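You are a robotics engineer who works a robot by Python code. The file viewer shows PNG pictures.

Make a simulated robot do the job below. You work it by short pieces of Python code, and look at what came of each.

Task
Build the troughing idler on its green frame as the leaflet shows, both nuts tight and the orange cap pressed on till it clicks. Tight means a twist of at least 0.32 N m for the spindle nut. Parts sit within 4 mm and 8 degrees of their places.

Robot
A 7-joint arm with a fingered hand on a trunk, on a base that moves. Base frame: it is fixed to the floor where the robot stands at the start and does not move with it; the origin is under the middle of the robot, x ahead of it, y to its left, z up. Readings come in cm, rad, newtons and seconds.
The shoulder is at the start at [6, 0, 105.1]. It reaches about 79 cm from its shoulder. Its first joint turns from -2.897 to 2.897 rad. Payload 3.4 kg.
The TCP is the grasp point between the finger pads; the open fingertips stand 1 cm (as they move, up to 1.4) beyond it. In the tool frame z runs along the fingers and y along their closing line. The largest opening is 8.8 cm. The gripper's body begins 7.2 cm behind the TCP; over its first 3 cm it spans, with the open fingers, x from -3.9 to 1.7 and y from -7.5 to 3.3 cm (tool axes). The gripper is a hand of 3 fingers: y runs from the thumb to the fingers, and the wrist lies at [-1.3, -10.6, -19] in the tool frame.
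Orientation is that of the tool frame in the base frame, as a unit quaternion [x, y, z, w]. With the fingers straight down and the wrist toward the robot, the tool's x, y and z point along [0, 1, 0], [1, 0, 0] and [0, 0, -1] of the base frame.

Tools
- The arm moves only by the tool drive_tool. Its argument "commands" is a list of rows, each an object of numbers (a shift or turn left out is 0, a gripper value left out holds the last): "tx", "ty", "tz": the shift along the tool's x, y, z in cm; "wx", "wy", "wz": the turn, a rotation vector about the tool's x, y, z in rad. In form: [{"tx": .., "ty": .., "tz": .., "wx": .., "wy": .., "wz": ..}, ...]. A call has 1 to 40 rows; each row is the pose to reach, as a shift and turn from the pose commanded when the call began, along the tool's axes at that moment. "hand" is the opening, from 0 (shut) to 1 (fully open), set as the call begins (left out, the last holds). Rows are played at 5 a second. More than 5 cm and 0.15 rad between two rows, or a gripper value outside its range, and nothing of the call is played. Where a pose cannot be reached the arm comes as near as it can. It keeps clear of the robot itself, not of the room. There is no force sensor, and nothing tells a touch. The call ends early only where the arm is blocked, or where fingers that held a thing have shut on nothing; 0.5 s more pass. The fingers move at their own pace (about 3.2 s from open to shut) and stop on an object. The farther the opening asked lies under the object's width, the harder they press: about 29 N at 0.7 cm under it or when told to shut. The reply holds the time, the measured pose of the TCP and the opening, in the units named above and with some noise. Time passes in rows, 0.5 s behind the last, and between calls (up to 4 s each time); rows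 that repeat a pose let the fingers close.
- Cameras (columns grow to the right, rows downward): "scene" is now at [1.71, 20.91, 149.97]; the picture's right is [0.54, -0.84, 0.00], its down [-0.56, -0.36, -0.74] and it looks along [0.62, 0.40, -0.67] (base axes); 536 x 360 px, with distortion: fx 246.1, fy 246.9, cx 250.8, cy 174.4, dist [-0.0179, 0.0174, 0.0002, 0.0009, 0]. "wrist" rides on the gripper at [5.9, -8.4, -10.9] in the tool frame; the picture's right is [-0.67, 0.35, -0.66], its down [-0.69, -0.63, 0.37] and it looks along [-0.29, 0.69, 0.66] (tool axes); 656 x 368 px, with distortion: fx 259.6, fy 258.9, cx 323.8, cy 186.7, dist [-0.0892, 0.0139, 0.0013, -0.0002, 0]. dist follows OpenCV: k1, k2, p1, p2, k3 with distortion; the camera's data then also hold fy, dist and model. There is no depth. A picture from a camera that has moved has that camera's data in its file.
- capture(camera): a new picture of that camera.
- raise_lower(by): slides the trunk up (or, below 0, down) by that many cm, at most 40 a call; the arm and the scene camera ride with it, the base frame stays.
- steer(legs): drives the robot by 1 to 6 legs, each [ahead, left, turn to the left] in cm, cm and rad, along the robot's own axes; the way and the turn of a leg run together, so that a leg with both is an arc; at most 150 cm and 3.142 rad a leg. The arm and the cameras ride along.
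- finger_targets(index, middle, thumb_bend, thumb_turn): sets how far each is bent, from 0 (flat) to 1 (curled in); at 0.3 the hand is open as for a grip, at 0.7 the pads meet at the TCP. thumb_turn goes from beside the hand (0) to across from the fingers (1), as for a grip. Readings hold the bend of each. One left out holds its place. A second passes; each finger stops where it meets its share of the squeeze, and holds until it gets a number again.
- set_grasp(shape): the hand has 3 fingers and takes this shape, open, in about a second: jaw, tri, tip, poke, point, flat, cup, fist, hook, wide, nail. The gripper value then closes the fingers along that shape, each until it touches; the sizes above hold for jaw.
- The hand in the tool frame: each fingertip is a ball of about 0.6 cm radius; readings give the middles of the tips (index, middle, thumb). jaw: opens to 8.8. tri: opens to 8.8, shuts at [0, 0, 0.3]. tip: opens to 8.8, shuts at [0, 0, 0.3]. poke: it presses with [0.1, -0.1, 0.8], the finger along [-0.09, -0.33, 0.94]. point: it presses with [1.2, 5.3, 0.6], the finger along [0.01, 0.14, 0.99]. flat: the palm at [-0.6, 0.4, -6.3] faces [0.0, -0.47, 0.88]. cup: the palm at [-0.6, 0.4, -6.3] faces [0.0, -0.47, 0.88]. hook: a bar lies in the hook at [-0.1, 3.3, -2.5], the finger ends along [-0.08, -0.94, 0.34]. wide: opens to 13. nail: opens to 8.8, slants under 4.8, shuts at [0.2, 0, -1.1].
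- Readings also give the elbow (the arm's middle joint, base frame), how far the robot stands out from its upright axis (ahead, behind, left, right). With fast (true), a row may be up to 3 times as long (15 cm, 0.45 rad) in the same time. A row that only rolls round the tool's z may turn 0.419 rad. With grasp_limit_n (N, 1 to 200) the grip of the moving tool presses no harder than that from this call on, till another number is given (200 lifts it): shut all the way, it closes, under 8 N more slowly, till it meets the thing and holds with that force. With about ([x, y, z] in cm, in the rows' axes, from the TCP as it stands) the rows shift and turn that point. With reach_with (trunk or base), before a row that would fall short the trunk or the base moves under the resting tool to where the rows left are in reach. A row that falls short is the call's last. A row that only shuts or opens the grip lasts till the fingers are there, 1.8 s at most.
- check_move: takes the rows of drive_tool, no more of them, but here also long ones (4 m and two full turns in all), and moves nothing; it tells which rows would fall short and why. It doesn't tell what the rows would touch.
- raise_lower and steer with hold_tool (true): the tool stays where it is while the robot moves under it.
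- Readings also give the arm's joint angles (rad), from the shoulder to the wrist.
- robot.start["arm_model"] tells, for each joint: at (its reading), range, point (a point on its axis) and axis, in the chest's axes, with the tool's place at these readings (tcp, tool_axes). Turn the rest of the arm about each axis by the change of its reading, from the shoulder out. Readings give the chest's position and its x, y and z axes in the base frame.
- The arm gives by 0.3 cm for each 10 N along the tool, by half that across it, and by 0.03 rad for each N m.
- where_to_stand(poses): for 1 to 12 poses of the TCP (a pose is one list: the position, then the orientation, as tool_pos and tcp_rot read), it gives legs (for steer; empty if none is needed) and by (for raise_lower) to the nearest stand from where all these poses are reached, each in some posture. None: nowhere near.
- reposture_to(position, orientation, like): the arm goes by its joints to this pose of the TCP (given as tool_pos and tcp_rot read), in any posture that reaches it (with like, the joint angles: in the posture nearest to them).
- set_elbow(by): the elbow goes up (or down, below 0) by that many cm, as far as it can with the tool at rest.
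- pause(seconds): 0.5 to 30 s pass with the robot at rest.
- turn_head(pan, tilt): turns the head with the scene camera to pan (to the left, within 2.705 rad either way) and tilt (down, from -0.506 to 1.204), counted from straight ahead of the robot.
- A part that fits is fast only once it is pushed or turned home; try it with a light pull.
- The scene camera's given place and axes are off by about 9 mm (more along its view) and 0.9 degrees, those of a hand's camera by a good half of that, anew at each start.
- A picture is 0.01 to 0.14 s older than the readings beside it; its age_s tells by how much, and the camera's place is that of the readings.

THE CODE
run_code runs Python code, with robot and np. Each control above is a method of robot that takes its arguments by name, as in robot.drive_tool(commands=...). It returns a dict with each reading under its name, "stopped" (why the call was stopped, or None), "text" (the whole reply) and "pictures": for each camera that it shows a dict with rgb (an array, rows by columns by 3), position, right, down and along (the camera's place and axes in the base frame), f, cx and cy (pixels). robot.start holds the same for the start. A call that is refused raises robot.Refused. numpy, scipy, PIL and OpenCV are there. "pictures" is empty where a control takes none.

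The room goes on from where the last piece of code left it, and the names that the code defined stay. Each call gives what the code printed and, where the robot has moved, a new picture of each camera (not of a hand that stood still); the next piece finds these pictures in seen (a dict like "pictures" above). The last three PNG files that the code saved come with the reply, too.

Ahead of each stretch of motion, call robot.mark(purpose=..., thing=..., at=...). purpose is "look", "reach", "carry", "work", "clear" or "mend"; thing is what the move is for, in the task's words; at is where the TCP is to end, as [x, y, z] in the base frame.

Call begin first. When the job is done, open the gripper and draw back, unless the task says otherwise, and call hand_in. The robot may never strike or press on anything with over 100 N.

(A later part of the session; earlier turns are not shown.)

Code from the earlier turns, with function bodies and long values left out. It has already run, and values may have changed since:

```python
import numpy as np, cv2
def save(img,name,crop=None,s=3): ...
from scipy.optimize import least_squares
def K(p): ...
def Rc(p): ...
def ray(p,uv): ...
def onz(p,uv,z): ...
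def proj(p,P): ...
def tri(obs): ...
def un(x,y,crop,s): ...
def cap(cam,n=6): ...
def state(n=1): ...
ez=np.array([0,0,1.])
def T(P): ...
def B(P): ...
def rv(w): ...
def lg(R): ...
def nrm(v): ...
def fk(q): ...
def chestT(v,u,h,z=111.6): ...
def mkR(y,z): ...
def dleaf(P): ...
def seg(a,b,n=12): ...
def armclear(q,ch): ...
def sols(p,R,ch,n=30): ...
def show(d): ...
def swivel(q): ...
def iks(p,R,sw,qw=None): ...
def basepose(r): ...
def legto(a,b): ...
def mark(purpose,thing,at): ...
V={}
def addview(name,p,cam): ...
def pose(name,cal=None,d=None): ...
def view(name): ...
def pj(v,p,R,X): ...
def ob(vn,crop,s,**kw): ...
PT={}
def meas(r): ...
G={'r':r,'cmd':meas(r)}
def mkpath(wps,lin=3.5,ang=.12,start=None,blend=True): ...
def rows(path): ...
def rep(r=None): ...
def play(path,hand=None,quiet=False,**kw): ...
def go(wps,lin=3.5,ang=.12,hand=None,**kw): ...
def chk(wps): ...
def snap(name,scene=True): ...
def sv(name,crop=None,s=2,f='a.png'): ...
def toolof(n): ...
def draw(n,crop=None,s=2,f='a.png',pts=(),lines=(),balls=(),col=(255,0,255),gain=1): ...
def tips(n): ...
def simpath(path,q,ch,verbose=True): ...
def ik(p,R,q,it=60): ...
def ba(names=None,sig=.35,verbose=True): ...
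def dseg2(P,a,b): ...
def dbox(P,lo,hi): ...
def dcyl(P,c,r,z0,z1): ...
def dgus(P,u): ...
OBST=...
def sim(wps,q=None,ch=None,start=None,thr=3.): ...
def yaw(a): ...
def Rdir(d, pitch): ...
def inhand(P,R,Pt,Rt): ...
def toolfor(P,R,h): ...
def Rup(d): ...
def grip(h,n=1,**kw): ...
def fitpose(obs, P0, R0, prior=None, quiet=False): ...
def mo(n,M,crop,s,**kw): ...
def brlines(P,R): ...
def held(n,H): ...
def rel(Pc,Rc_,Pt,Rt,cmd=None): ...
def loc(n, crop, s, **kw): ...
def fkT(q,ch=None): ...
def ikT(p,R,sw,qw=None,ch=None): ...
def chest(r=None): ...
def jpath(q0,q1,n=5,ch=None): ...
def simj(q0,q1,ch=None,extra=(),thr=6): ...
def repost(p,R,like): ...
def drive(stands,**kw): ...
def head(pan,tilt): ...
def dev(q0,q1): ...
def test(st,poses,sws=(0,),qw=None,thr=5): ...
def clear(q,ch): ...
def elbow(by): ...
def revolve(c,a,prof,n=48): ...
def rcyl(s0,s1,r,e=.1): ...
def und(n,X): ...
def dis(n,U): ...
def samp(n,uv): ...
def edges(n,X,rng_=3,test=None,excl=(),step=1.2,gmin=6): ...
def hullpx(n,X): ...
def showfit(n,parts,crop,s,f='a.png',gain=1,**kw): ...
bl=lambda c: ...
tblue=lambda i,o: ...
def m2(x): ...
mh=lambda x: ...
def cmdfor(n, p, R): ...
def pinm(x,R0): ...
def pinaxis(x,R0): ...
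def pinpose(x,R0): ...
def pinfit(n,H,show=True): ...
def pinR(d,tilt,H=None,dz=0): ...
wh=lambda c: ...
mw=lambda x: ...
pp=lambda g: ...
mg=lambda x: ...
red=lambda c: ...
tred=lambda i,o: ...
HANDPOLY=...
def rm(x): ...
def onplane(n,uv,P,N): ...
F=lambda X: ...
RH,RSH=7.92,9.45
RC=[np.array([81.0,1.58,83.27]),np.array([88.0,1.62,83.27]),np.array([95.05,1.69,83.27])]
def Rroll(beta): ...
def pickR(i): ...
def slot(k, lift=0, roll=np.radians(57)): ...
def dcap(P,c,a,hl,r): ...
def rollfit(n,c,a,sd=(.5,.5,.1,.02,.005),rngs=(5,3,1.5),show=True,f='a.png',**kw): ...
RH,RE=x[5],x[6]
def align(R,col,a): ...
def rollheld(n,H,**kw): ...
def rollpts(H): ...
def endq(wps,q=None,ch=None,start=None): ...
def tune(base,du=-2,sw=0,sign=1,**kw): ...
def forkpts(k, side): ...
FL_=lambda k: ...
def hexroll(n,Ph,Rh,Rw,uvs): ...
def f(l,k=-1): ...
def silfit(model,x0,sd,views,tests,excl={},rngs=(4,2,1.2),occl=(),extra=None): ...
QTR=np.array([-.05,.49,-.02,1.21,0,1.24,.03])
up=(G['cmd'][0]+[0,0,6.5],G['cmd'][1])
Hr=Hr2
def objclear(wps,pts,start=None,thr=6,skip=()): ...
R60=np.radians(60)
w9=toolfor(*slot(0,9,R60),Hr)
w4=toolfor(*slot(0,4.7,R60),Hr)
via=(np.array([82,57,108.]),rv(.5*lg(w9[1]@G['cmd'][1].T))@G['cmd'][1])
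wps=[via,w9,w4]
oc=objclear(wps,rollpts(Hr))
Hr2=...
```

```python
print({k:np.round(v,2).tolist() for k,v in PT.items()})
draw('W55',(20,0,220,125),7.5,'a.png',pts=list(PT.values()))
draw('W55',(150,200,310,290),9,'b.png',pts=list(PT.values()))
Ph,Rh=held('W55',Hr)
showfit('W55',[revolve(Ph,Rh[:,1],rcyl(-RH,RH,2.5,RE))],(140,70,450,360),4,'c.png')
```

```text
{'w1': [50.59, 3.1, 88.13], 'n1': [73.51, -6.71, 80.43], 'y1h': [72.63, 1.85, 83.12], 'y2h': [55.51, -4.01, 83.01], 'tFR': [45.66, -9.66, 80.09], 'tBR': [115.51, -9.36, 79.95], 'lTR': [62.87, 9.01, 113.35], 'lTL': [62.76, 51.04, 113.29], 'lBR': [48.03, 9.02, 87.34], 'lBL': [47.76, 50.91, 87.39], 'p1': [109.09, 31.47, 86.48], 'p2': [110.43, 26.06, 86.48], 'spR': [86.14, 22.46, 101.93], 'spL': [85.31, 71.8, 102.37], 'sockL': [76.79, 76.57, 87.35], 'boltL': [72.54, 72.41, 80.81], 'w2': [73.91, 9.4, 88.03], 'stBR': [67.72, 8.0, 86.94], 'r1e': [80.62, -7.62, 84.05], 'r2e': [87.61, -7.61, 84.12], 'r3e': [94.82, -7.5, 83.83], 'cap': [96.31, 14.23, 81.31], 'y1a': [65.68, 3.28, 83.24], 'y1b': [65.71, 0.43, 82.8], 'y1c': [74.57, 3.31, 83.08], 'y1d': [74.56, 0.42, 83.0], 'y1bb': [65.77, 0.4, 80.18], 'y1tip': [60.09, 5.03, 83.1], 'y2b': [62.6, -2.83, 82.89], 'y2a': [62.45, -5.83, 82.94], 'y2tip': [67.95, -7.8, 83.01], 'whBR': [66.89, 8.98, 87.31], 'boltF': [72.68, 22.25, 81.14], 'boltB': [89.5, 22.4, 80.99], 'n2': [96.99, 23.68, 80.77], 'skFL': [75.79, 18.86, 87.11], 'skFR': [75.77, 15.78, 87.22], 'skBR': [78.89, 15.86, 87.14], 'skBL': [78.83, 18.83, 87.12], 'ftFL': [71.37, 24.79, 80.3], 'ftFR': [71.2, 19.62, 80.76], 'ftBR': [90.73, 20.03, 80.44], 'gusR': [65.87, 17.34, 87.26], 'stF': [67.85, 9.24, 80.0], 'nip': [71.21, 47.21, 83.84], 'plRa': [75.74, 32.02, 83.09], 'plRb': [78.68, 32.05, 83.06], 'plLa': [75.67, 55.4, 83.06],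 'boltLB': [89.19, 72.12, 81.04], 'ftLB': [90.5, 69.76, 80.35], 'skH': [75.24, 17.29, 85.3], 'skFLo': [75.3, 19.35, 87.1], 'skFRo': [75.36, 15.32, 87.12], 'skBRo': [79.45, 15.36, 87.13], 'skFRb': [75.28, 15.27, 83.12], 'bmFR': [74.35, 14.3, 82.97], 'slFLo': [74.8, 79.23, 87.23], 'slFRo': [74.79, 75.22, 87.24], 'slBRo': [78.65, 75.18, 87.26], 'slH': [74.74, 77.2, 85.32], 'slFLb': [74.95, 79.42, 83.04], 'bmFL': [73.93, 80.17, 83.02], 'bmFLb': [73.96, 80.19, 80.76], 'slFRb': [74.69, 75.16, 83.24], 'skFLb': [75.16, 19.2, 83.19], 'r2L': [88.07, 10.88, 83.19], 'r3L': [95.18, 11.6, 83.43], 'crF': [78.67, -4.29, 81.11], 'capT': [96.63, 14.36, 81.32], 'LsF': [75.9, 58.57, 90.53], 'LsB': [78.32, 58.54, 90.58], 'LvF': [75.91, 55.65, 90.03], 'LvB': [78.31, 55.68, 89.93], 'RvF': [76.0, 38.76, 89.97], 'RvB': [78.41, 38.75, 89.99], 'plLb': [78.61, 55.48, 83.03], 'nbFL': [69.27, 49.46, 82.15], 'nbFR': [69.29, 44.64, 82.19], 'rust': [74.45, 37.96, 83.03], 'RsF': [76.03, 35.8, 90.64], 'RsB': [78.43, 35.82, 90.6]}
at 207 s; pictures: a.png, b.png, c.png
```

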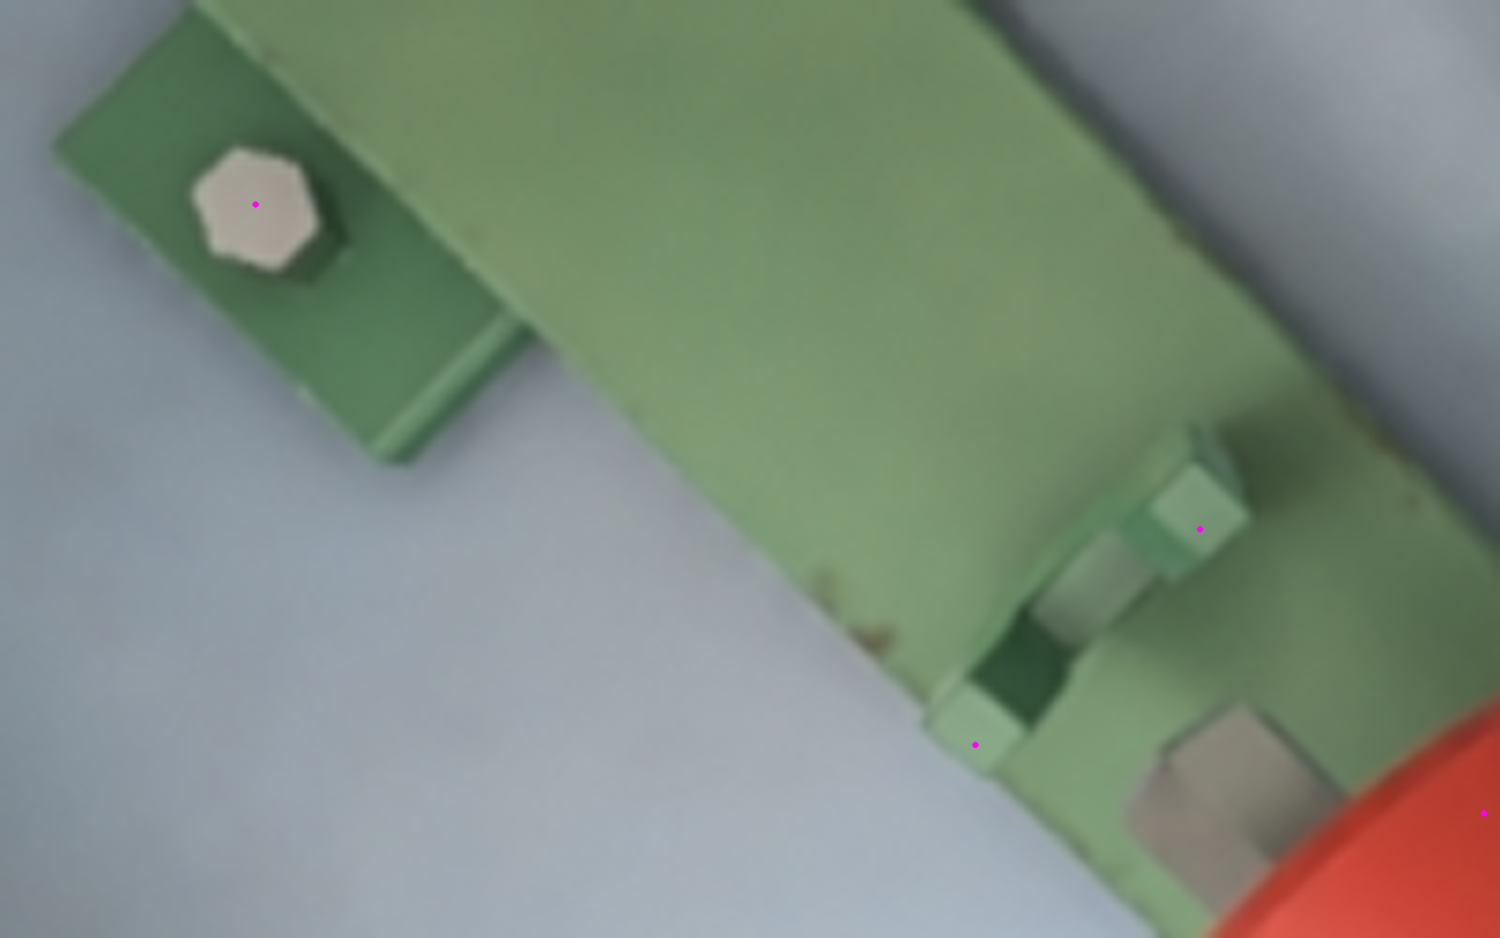

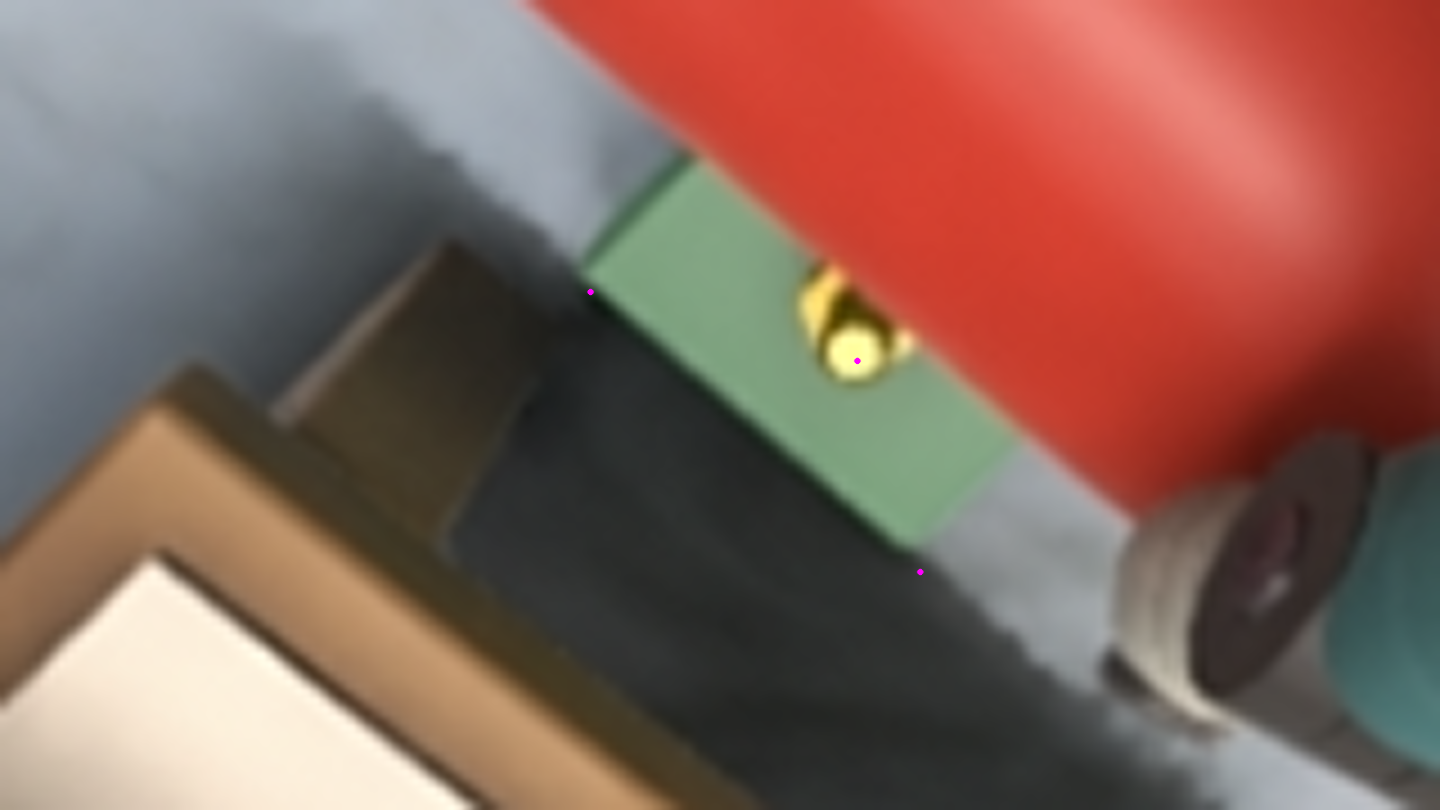

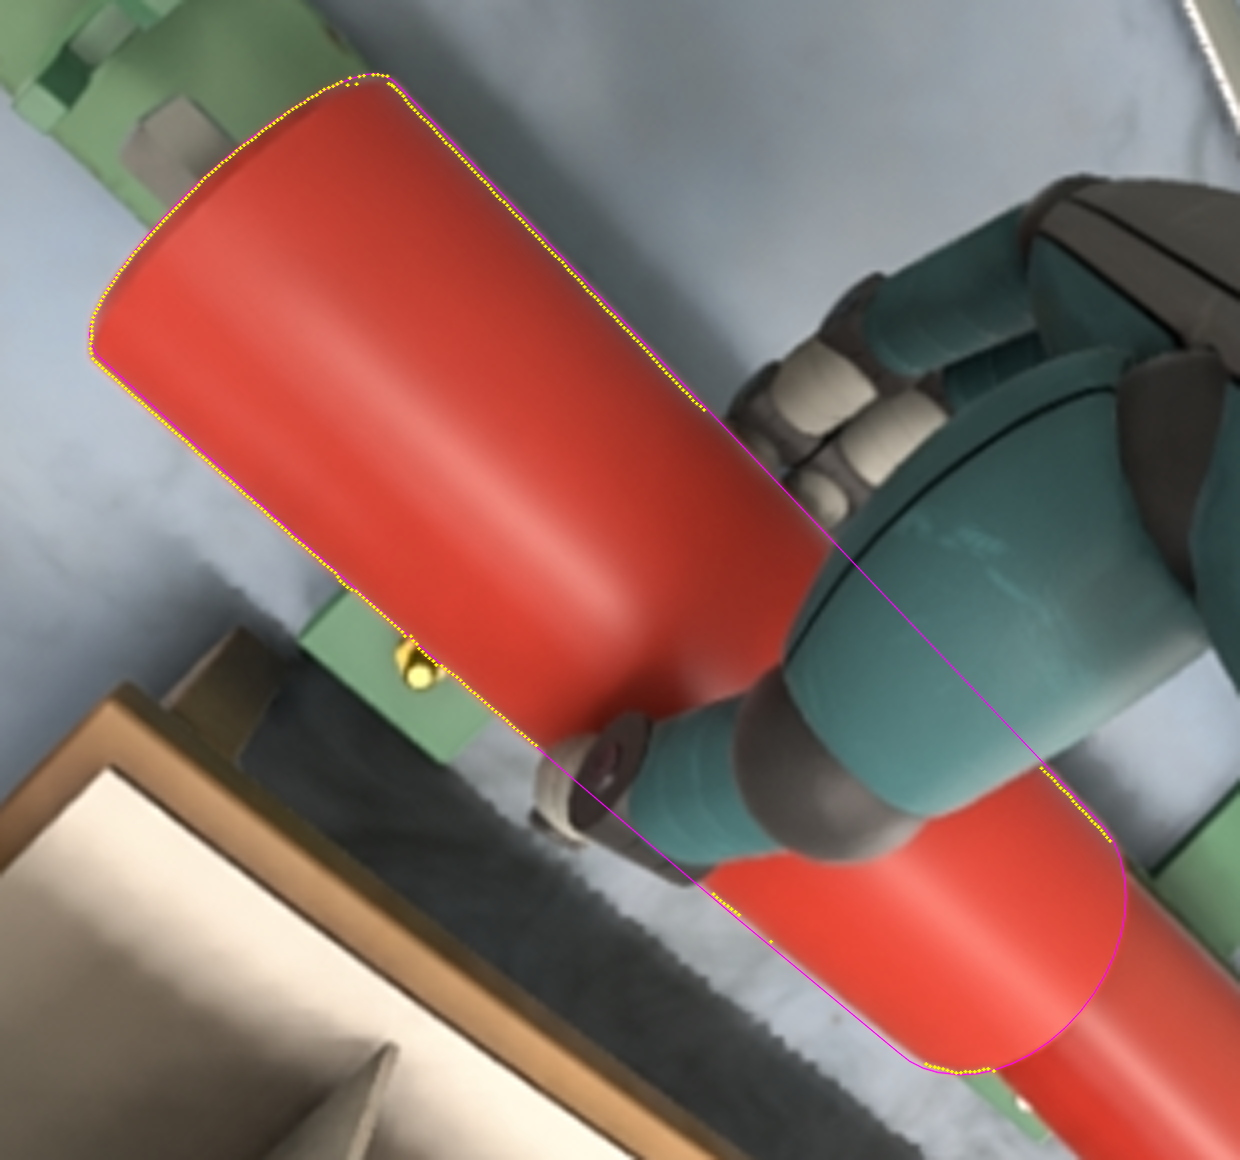

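```python
def loc2(n,U):
    X=np.array([PT[k] for k in U]);U_=np.array(list(U.values()))
    f=lambda d:np.r_[(pj(V[n],*pose(n,None,d),X)-U_).ravel()/.4,d/[.12,.12,.12,.002,.002,.002]]
    r=least_squares(f,np.zeros(6),loss='soft_l1',f_scale=2);V[n]['d']=r.x;print('loc',r.x,np.round(r.fun[:-6]*.4,1))
def U_(crop,s,**kw): return {k:np.array(un(*xy,crop,s)) for k,xy in kw.items()}
U55={**U_((20,0,220,125),7.5,boltL=(256,209),LsB=(1198,510),LsF=(975,728)),**U_((150,200,310,290),9,nip=(854,353),nbFL=(582,272),nbFR=(910,555))}
loc2('W55',U55)
Ph,Rh=held('W55',Hr);a=Rh[:,1];e1=nrm(np.cross(ez,a));e2=np.cross(a,e1)
ax=lambda x:nrm(a+x[3]*e1+x[4]*e2)
m=lambda x:[revolve(x[:3],ax(x),rcyl(-RH,RH,2.5,RE))]
print(Ph,a)
x=silfit(m,np.r_[Ph,0,0],(.2,.2,.2,.03,.03),['W55'],[None],{'W55':[HANDPOLY]},rngs=(2,1.2))
print(x[:3],ax(x),slot(0,4.7,R60)[0],slot(0,4.7,R60)[1][:,1],RH,RSH)
showfit('W55',m(x),(140,70,450,360),4,'c.png')
```

```text
loc [ 0.068  0.195 -0.092  0.002  0.001  0.001] [ 0.1 -1.4 -0.2  0.6 -0.2  0.1 -0.3 -1.   0.4  0.5  0.5  0.2]
[77.333 47.028 93.312] [-0.002  1.     0.002]
x [77.369 46.998 93.374  0.003  0.012] 
 sd [0.005 0.004 0.012 0.001 0.002] n [('W55', 0, 471)] med 0.18
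[77.369 46.998 93.374] [-0.005  1.     0.014] [77.14 47.22 93.25] [-0.007  1.     0.   ] 7.883281179434851 9.45
at 207 s; pictures: c.png
```

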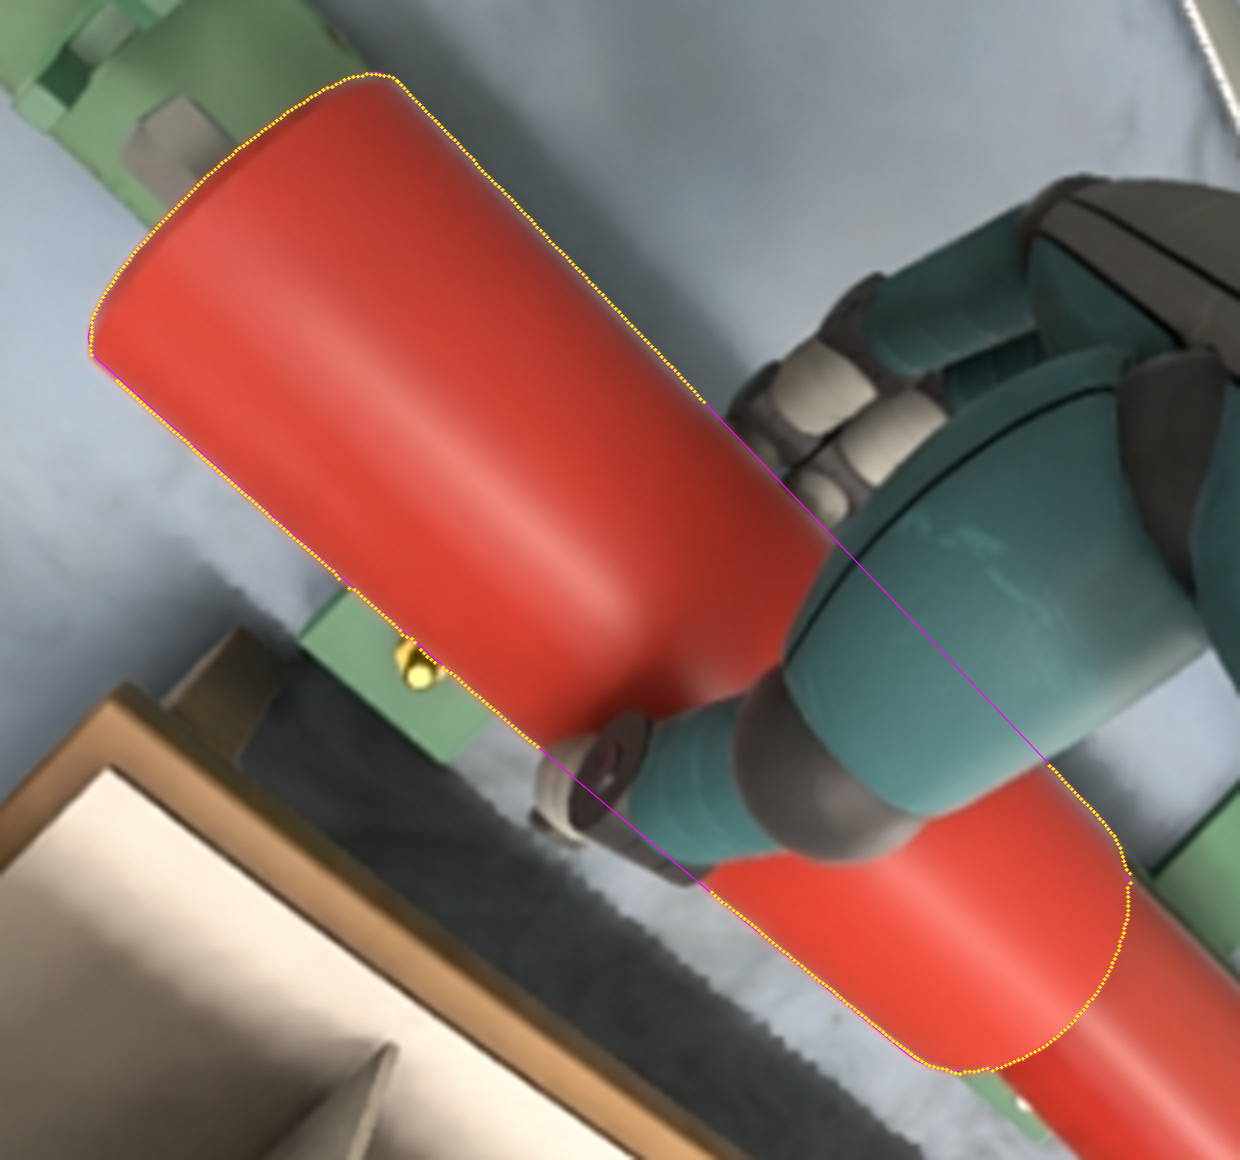

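```python
Pc=(Ph+x[:3])/2+[0,.06,-.04];Rc_=align(Rh,1,nrm(a+ax(x)));Hr=inhand((Ph+x[:3])/2,Rc_,*toolof('W55'))
c0=G['cmd'];wps=[rel(Pc,Rc_,*slot(0,l,R60),cmd=c0) for l in(4.2,1.2)]
go(wps,lin=.6,ang=.03);snap('56')
Ph,Rh=held('W56',Hr);print(Ph,Rh[:,1])
showfit('W56',[revolve(Ph,Rh[:,1],rcyl(-RH,RH,2.5,RE))],(100,30,480,368),3.5,'a.png')
draw('W56',(110,20,270,150),8,'b.png',pts=list(PT.values()),lines=FL_(0))
draw('S56',(230,90,330,170),10,'c.png')
```

```text
t 209.8 stop None p [77.45 47.42 89.77] err [ 0.13 -0.02 -0.19] [ 0.    -0.005  0.001] open 4.02 q [ 0.1   0.84 -0.52  1.48  0.38  1.06 -0.72] chest [ 35.3  66.4 111.5]
[77.017 47.298 89.653] [-0.012  1.     0.   ]
at 210 s; pictures: scene, wrist, a.png, b.png, c.png
```

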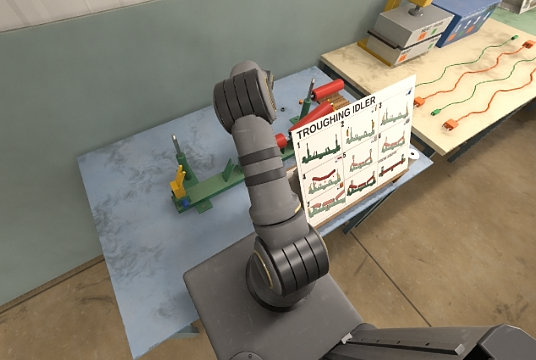

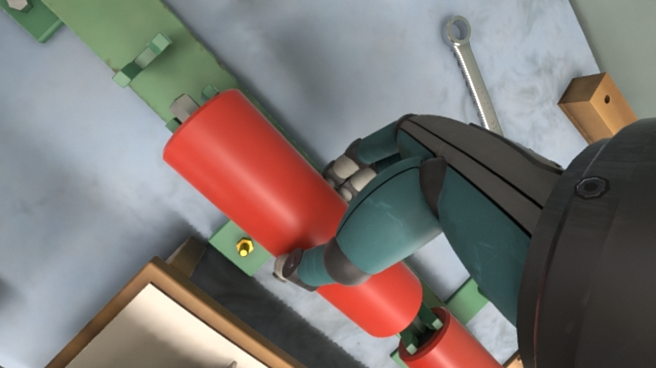

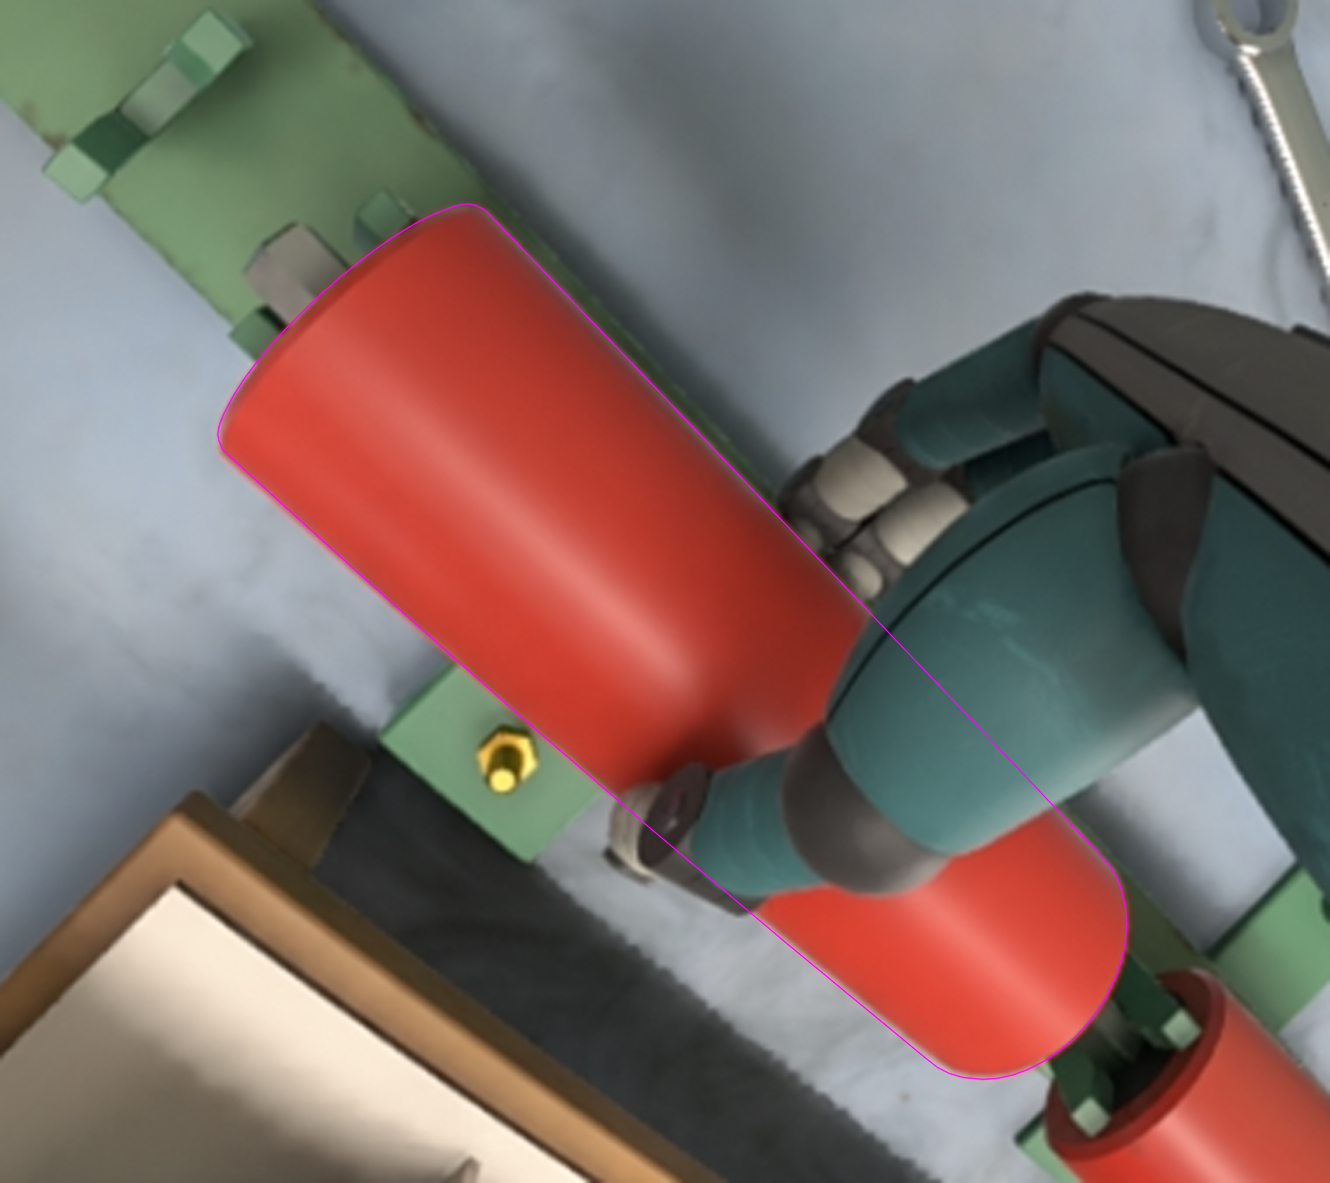

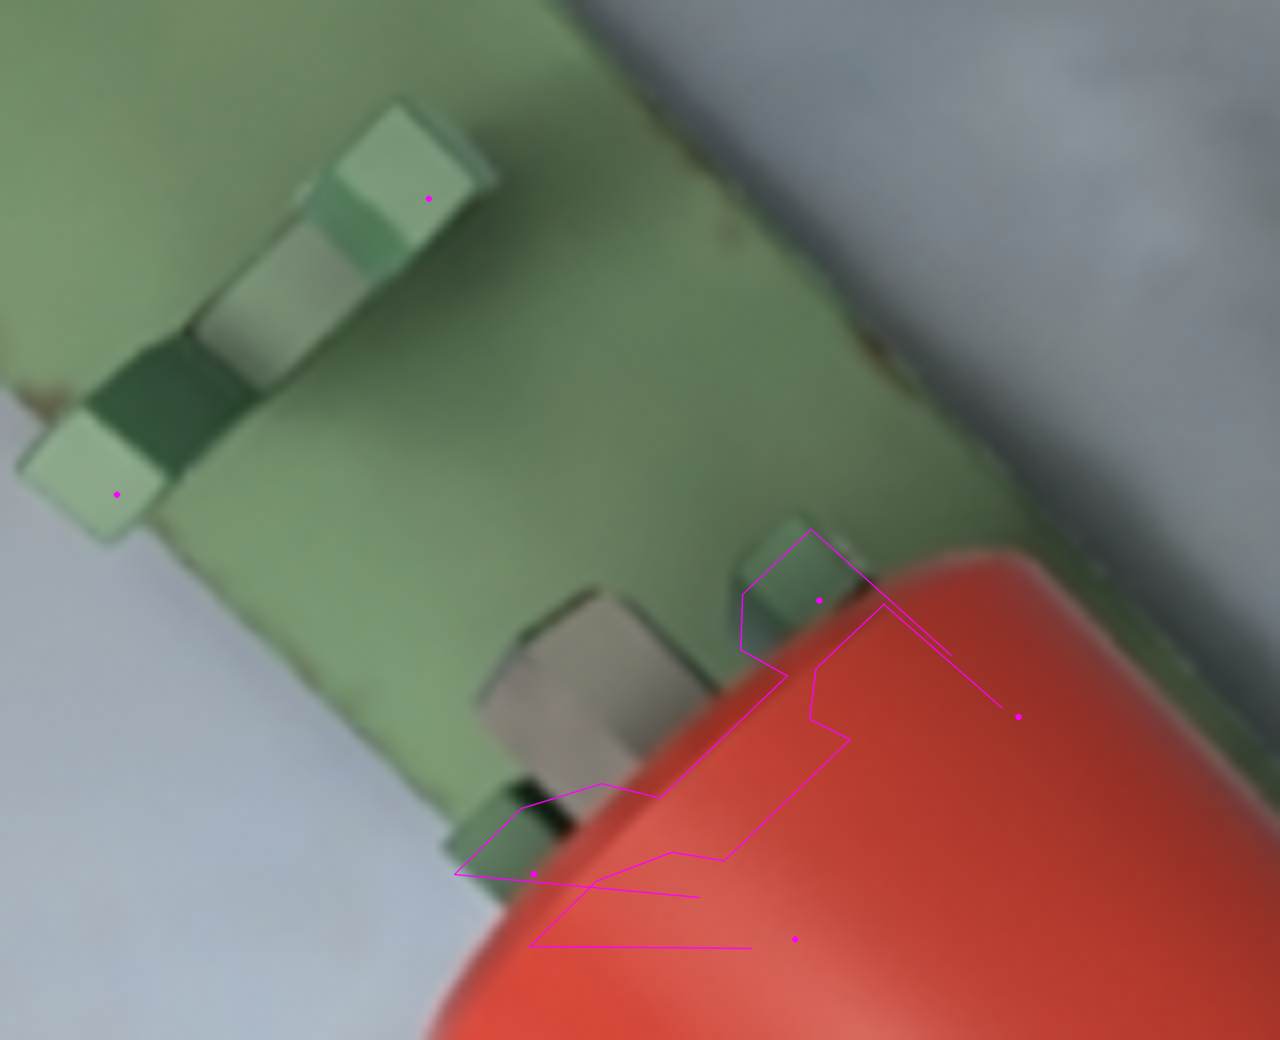

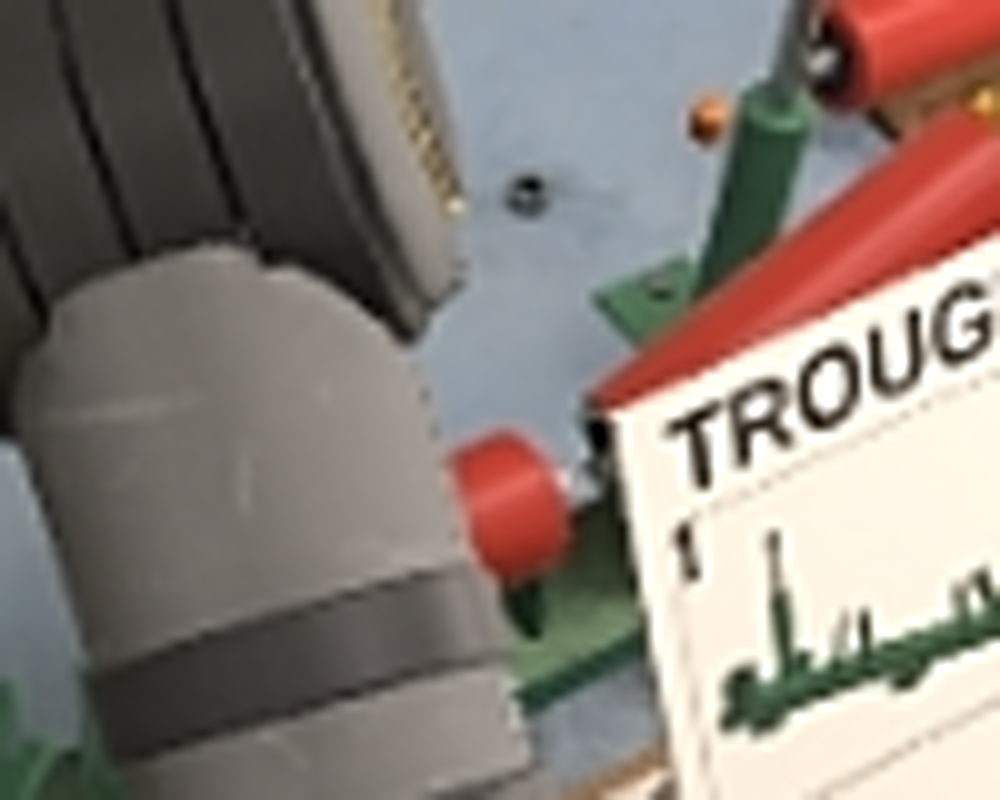

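```python
U56={**U_((110,20,270,150),8,LsB=(405,176),LsF=(94,475)),**U_((100,30,480,368),3.5,nip=(503,779),RsB=(1181,1028),RsF=(1090,1116),nbFL=(381,738),nbFR=(529,863))}
loc2('W56',U56)
Ph,Rh=held('W56',Hr);print(Ph,Rh[:,1])
c0=G['cmd'];Pc=Ph.copy();Pc[2]=(Ph[2]+89.653)/2
t0=rel(Pc,Rh,*slot(0,.9,R60),cmd=c0);t1=rel(Pc,Rh,*slot(0,-.1,R60),cmd=c0);print(t1[0]-c0[0],lg(t1[1]@c0[1].T))
if np.abs((t1[0]-c0[0])[:2]).max()<.25:
    go([t0,t1],lin=.3,ang=.02);snap('57')
    Ph,Rh=held('W57',Hr);print(Ph,Rh[:,1])
    showfit('W57',[revolve(Ph,Rh[:,1],rcyl(-RH,RH,2.5,RE))],(100,30,480,368),3.5,'a.png',pts=list(PT.values()))
```

```text
loc [ 0.13   0.105  0.005 -0.001  0.001 -0.001] [ 0.   0.2 -0.  -0.2 -0.3 -1.2 -0.4  0.2  0.5 -0.1  0.3  0.6  0.1  0.3]
[77.037 47.118 89.701] [-0.012  1.    -0.001]
[ 0.105  0.101 -1.227] [ 0.001 -0.001 -0.005]
t 211.3 stop None p [77.45 47.46 88.74] err [ 0.02 -0.08  0.  ] [-0.001 -0.006 -0.005] open 4.12 q [ 0.1   0.87 -0.51  1.48  0.39  1.04 -0.72] chest [ 35.3  66.4 111.5]
[77.139 47.415 88.448] [-0.002  1.     0.   ]
at 211 s; pictures: scene, wrist, a.png
```

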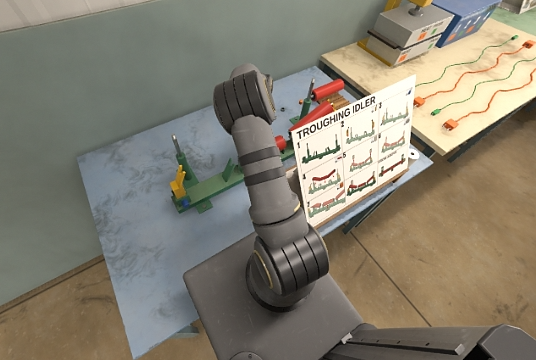

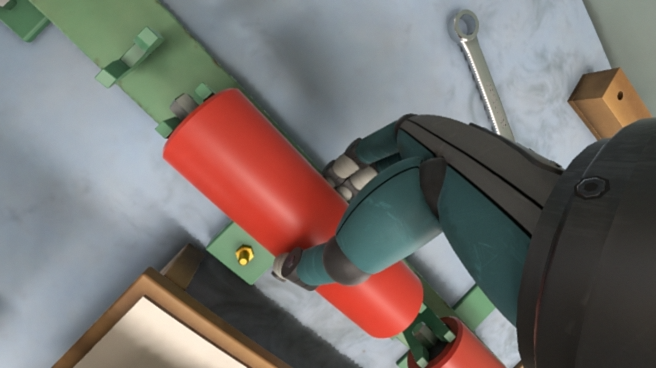

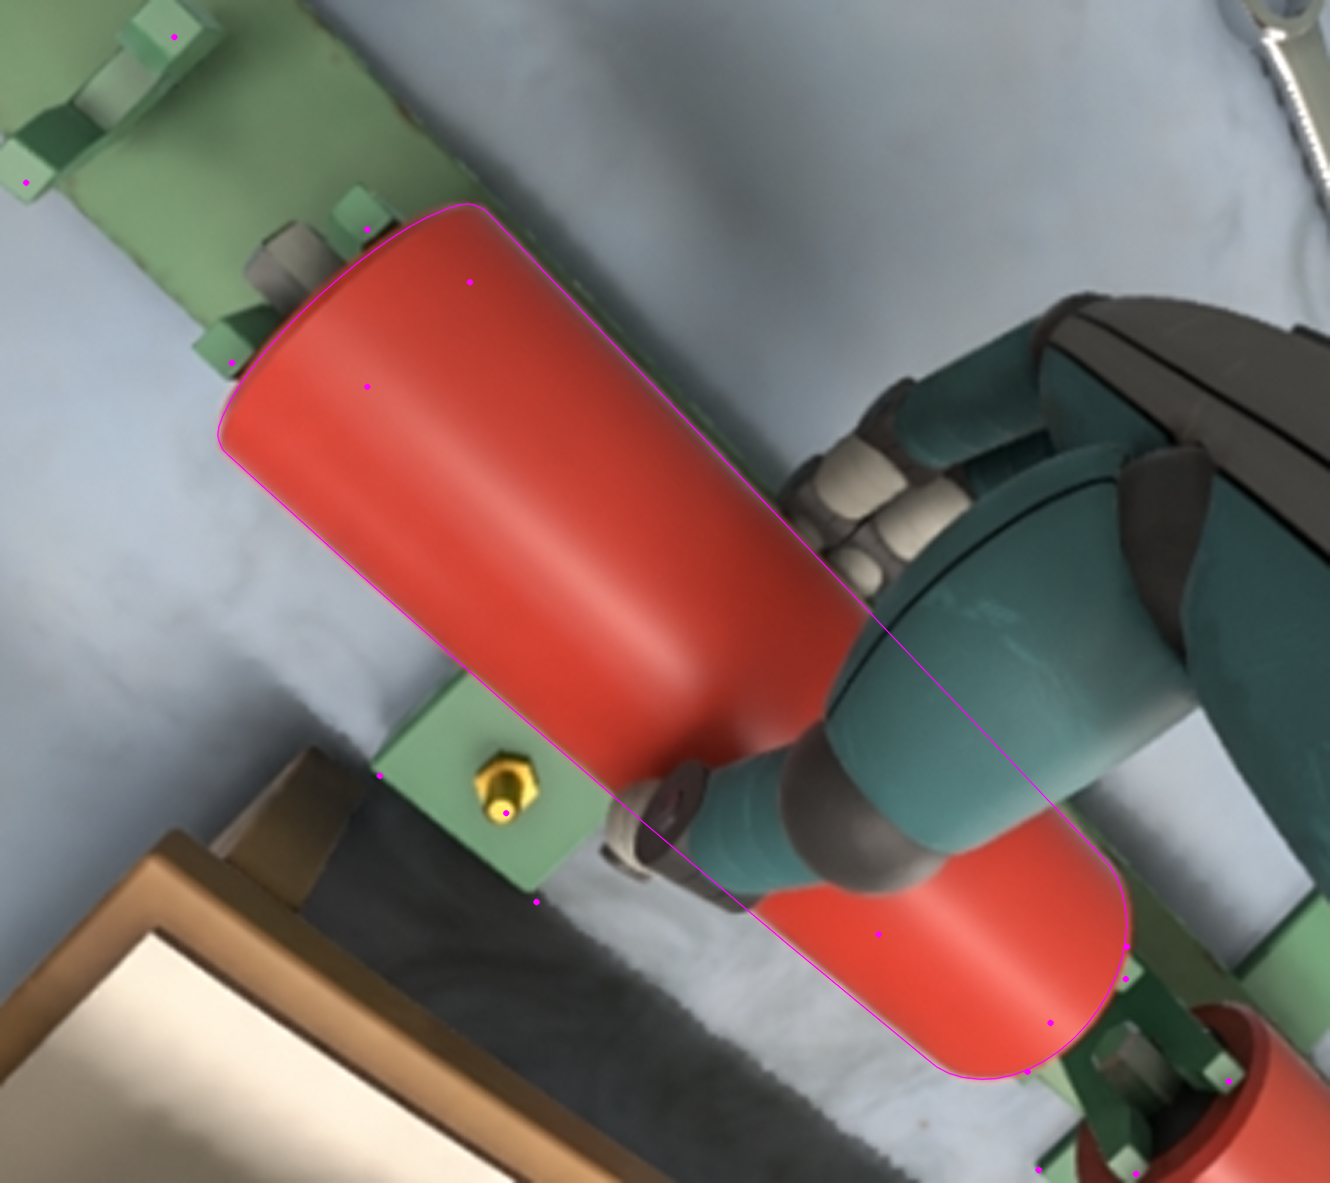

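```python
loc2('W57',U_((100,30,480,368),3.5,LsB=(167,25),LsF=(19,171),LvB=(361,214),LvF=(226,348),nip=(501,812),RsB=(1224,1074),RsF=(1129,1165),nbFL=(372,767),nbFR=(529,895)))
Ph,Rh=held('W57',Hr);print(Ph,Rh[:,1],slot(0,0,0)[0])
OBST['mid']=lambda P:dcap(P,slot(0,0,0)[0],slot(0,0,0)[1][:,1],8,2.5)
c0=G['cmd'];ret=(c0[0]-6*c0[1][:,2]+[0,0,.6],c0[1]);pt=fkT(QTR)
via=(np.array([80,55,105.]),rv(.5*lg(pt[1]@c0[1].T))@c0[1])
qe=sim([ret,via,pt],thr=5)
```

```text
loc [ 0.076  0.161 -0.007  0.     0.002 -0.001] [ 0.2 -0.3  0.1 -0.6 -0.2  0.8 -0.4  0.5 -0.2 -1.9 -0.4 -0.2  0.3  0.3  0.6  0.4  0.6  0.1]
[77.106 47.24  88.499] [-0.003  1.    -0.   ] [77.14 47.22 88.55]
0 [81.7 47.5 93.6] [ 0.11  0.91 -0.52  1.22  0.37  1.25 -0.64] sw -0.40 dq 0.06  {'beam': (3.9, 'ftip'), 'mid': (-0.7, 'ftip')}
1 [ 80.  55. 105.] [-0.15  0.43 -0.59  1.56  0.27  1.21 -0.5 ] sw -0.25 dq 0.05  {'mid': (3.7, 'ftip')}
2 [ 89.3  69.6 110.5] [-0.38  0.54 -0.52  1.21  0.28  1.26 -0.12] sw -0.28 dq 0.04  {}
at 211 s; pictures: none, as the robot has not moved
```

```python
mark('clear','second red roller',ret[0])
grip(.8)
ok=go([ret,via,pt],lin=2.4,ang=.09)
snap('58')
mark('reach','third red roller',pickR(2)[0])
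ok=ok and drive([(28,63.5,0),(19.5,25,0),(20.2,-7.5,0)])
head(-.05,.95)
snap('59')
draw('W58',None,2.2,'a.png');draw('S58',(150,60,400,230),5,'b.png')
c,a=rollfit('W59',RC[2],[0,1,0],f='c.png');print(c,a)
```

```text
t 212.8 stop None p [77.49 47.42 88.64] err [ 0.06 -0.12 -0.1 ] [ 0.001 -0.004 -0.005] open 7.02 q [ 0.1   0.87 -0.51  1.48  0.39  1.04 -0.72] chest [ 35.3  66.4 111.5]
t 217.6 stop None p [ 89.22  69.49 110.24] err [-0.05 -0.14 -0.28] [-0.001 -0.003 -0.005] open 7.0 q [-0.37  0.54 -0.52  1.22  0.27  1.25 -0.12] chest [ 35.3  66.4 111.4]
base [20.145 -7.592 -0.006]
t 222.6 stop None p [ 74.13  -5.05 110.39] err [0. 0. 0.] [0. 0. 0.] open 7.0 q [-0.37  0.54 -0.52  1.21  0.27  1.25 -0.11] chest [ 20.1  -7.6 111.4]
x [95.008  1.638 83.417 -0.006  0.001] 
 sd [0.035 0.015 0.057 0.003 0.005] n [('W59', 0, 210)] med 0.27
[95.008  1.638 83.417] [0.006 1.    0.001]
at 224 s; pictures: scene, wrist, a.png, b.png, c.png
```

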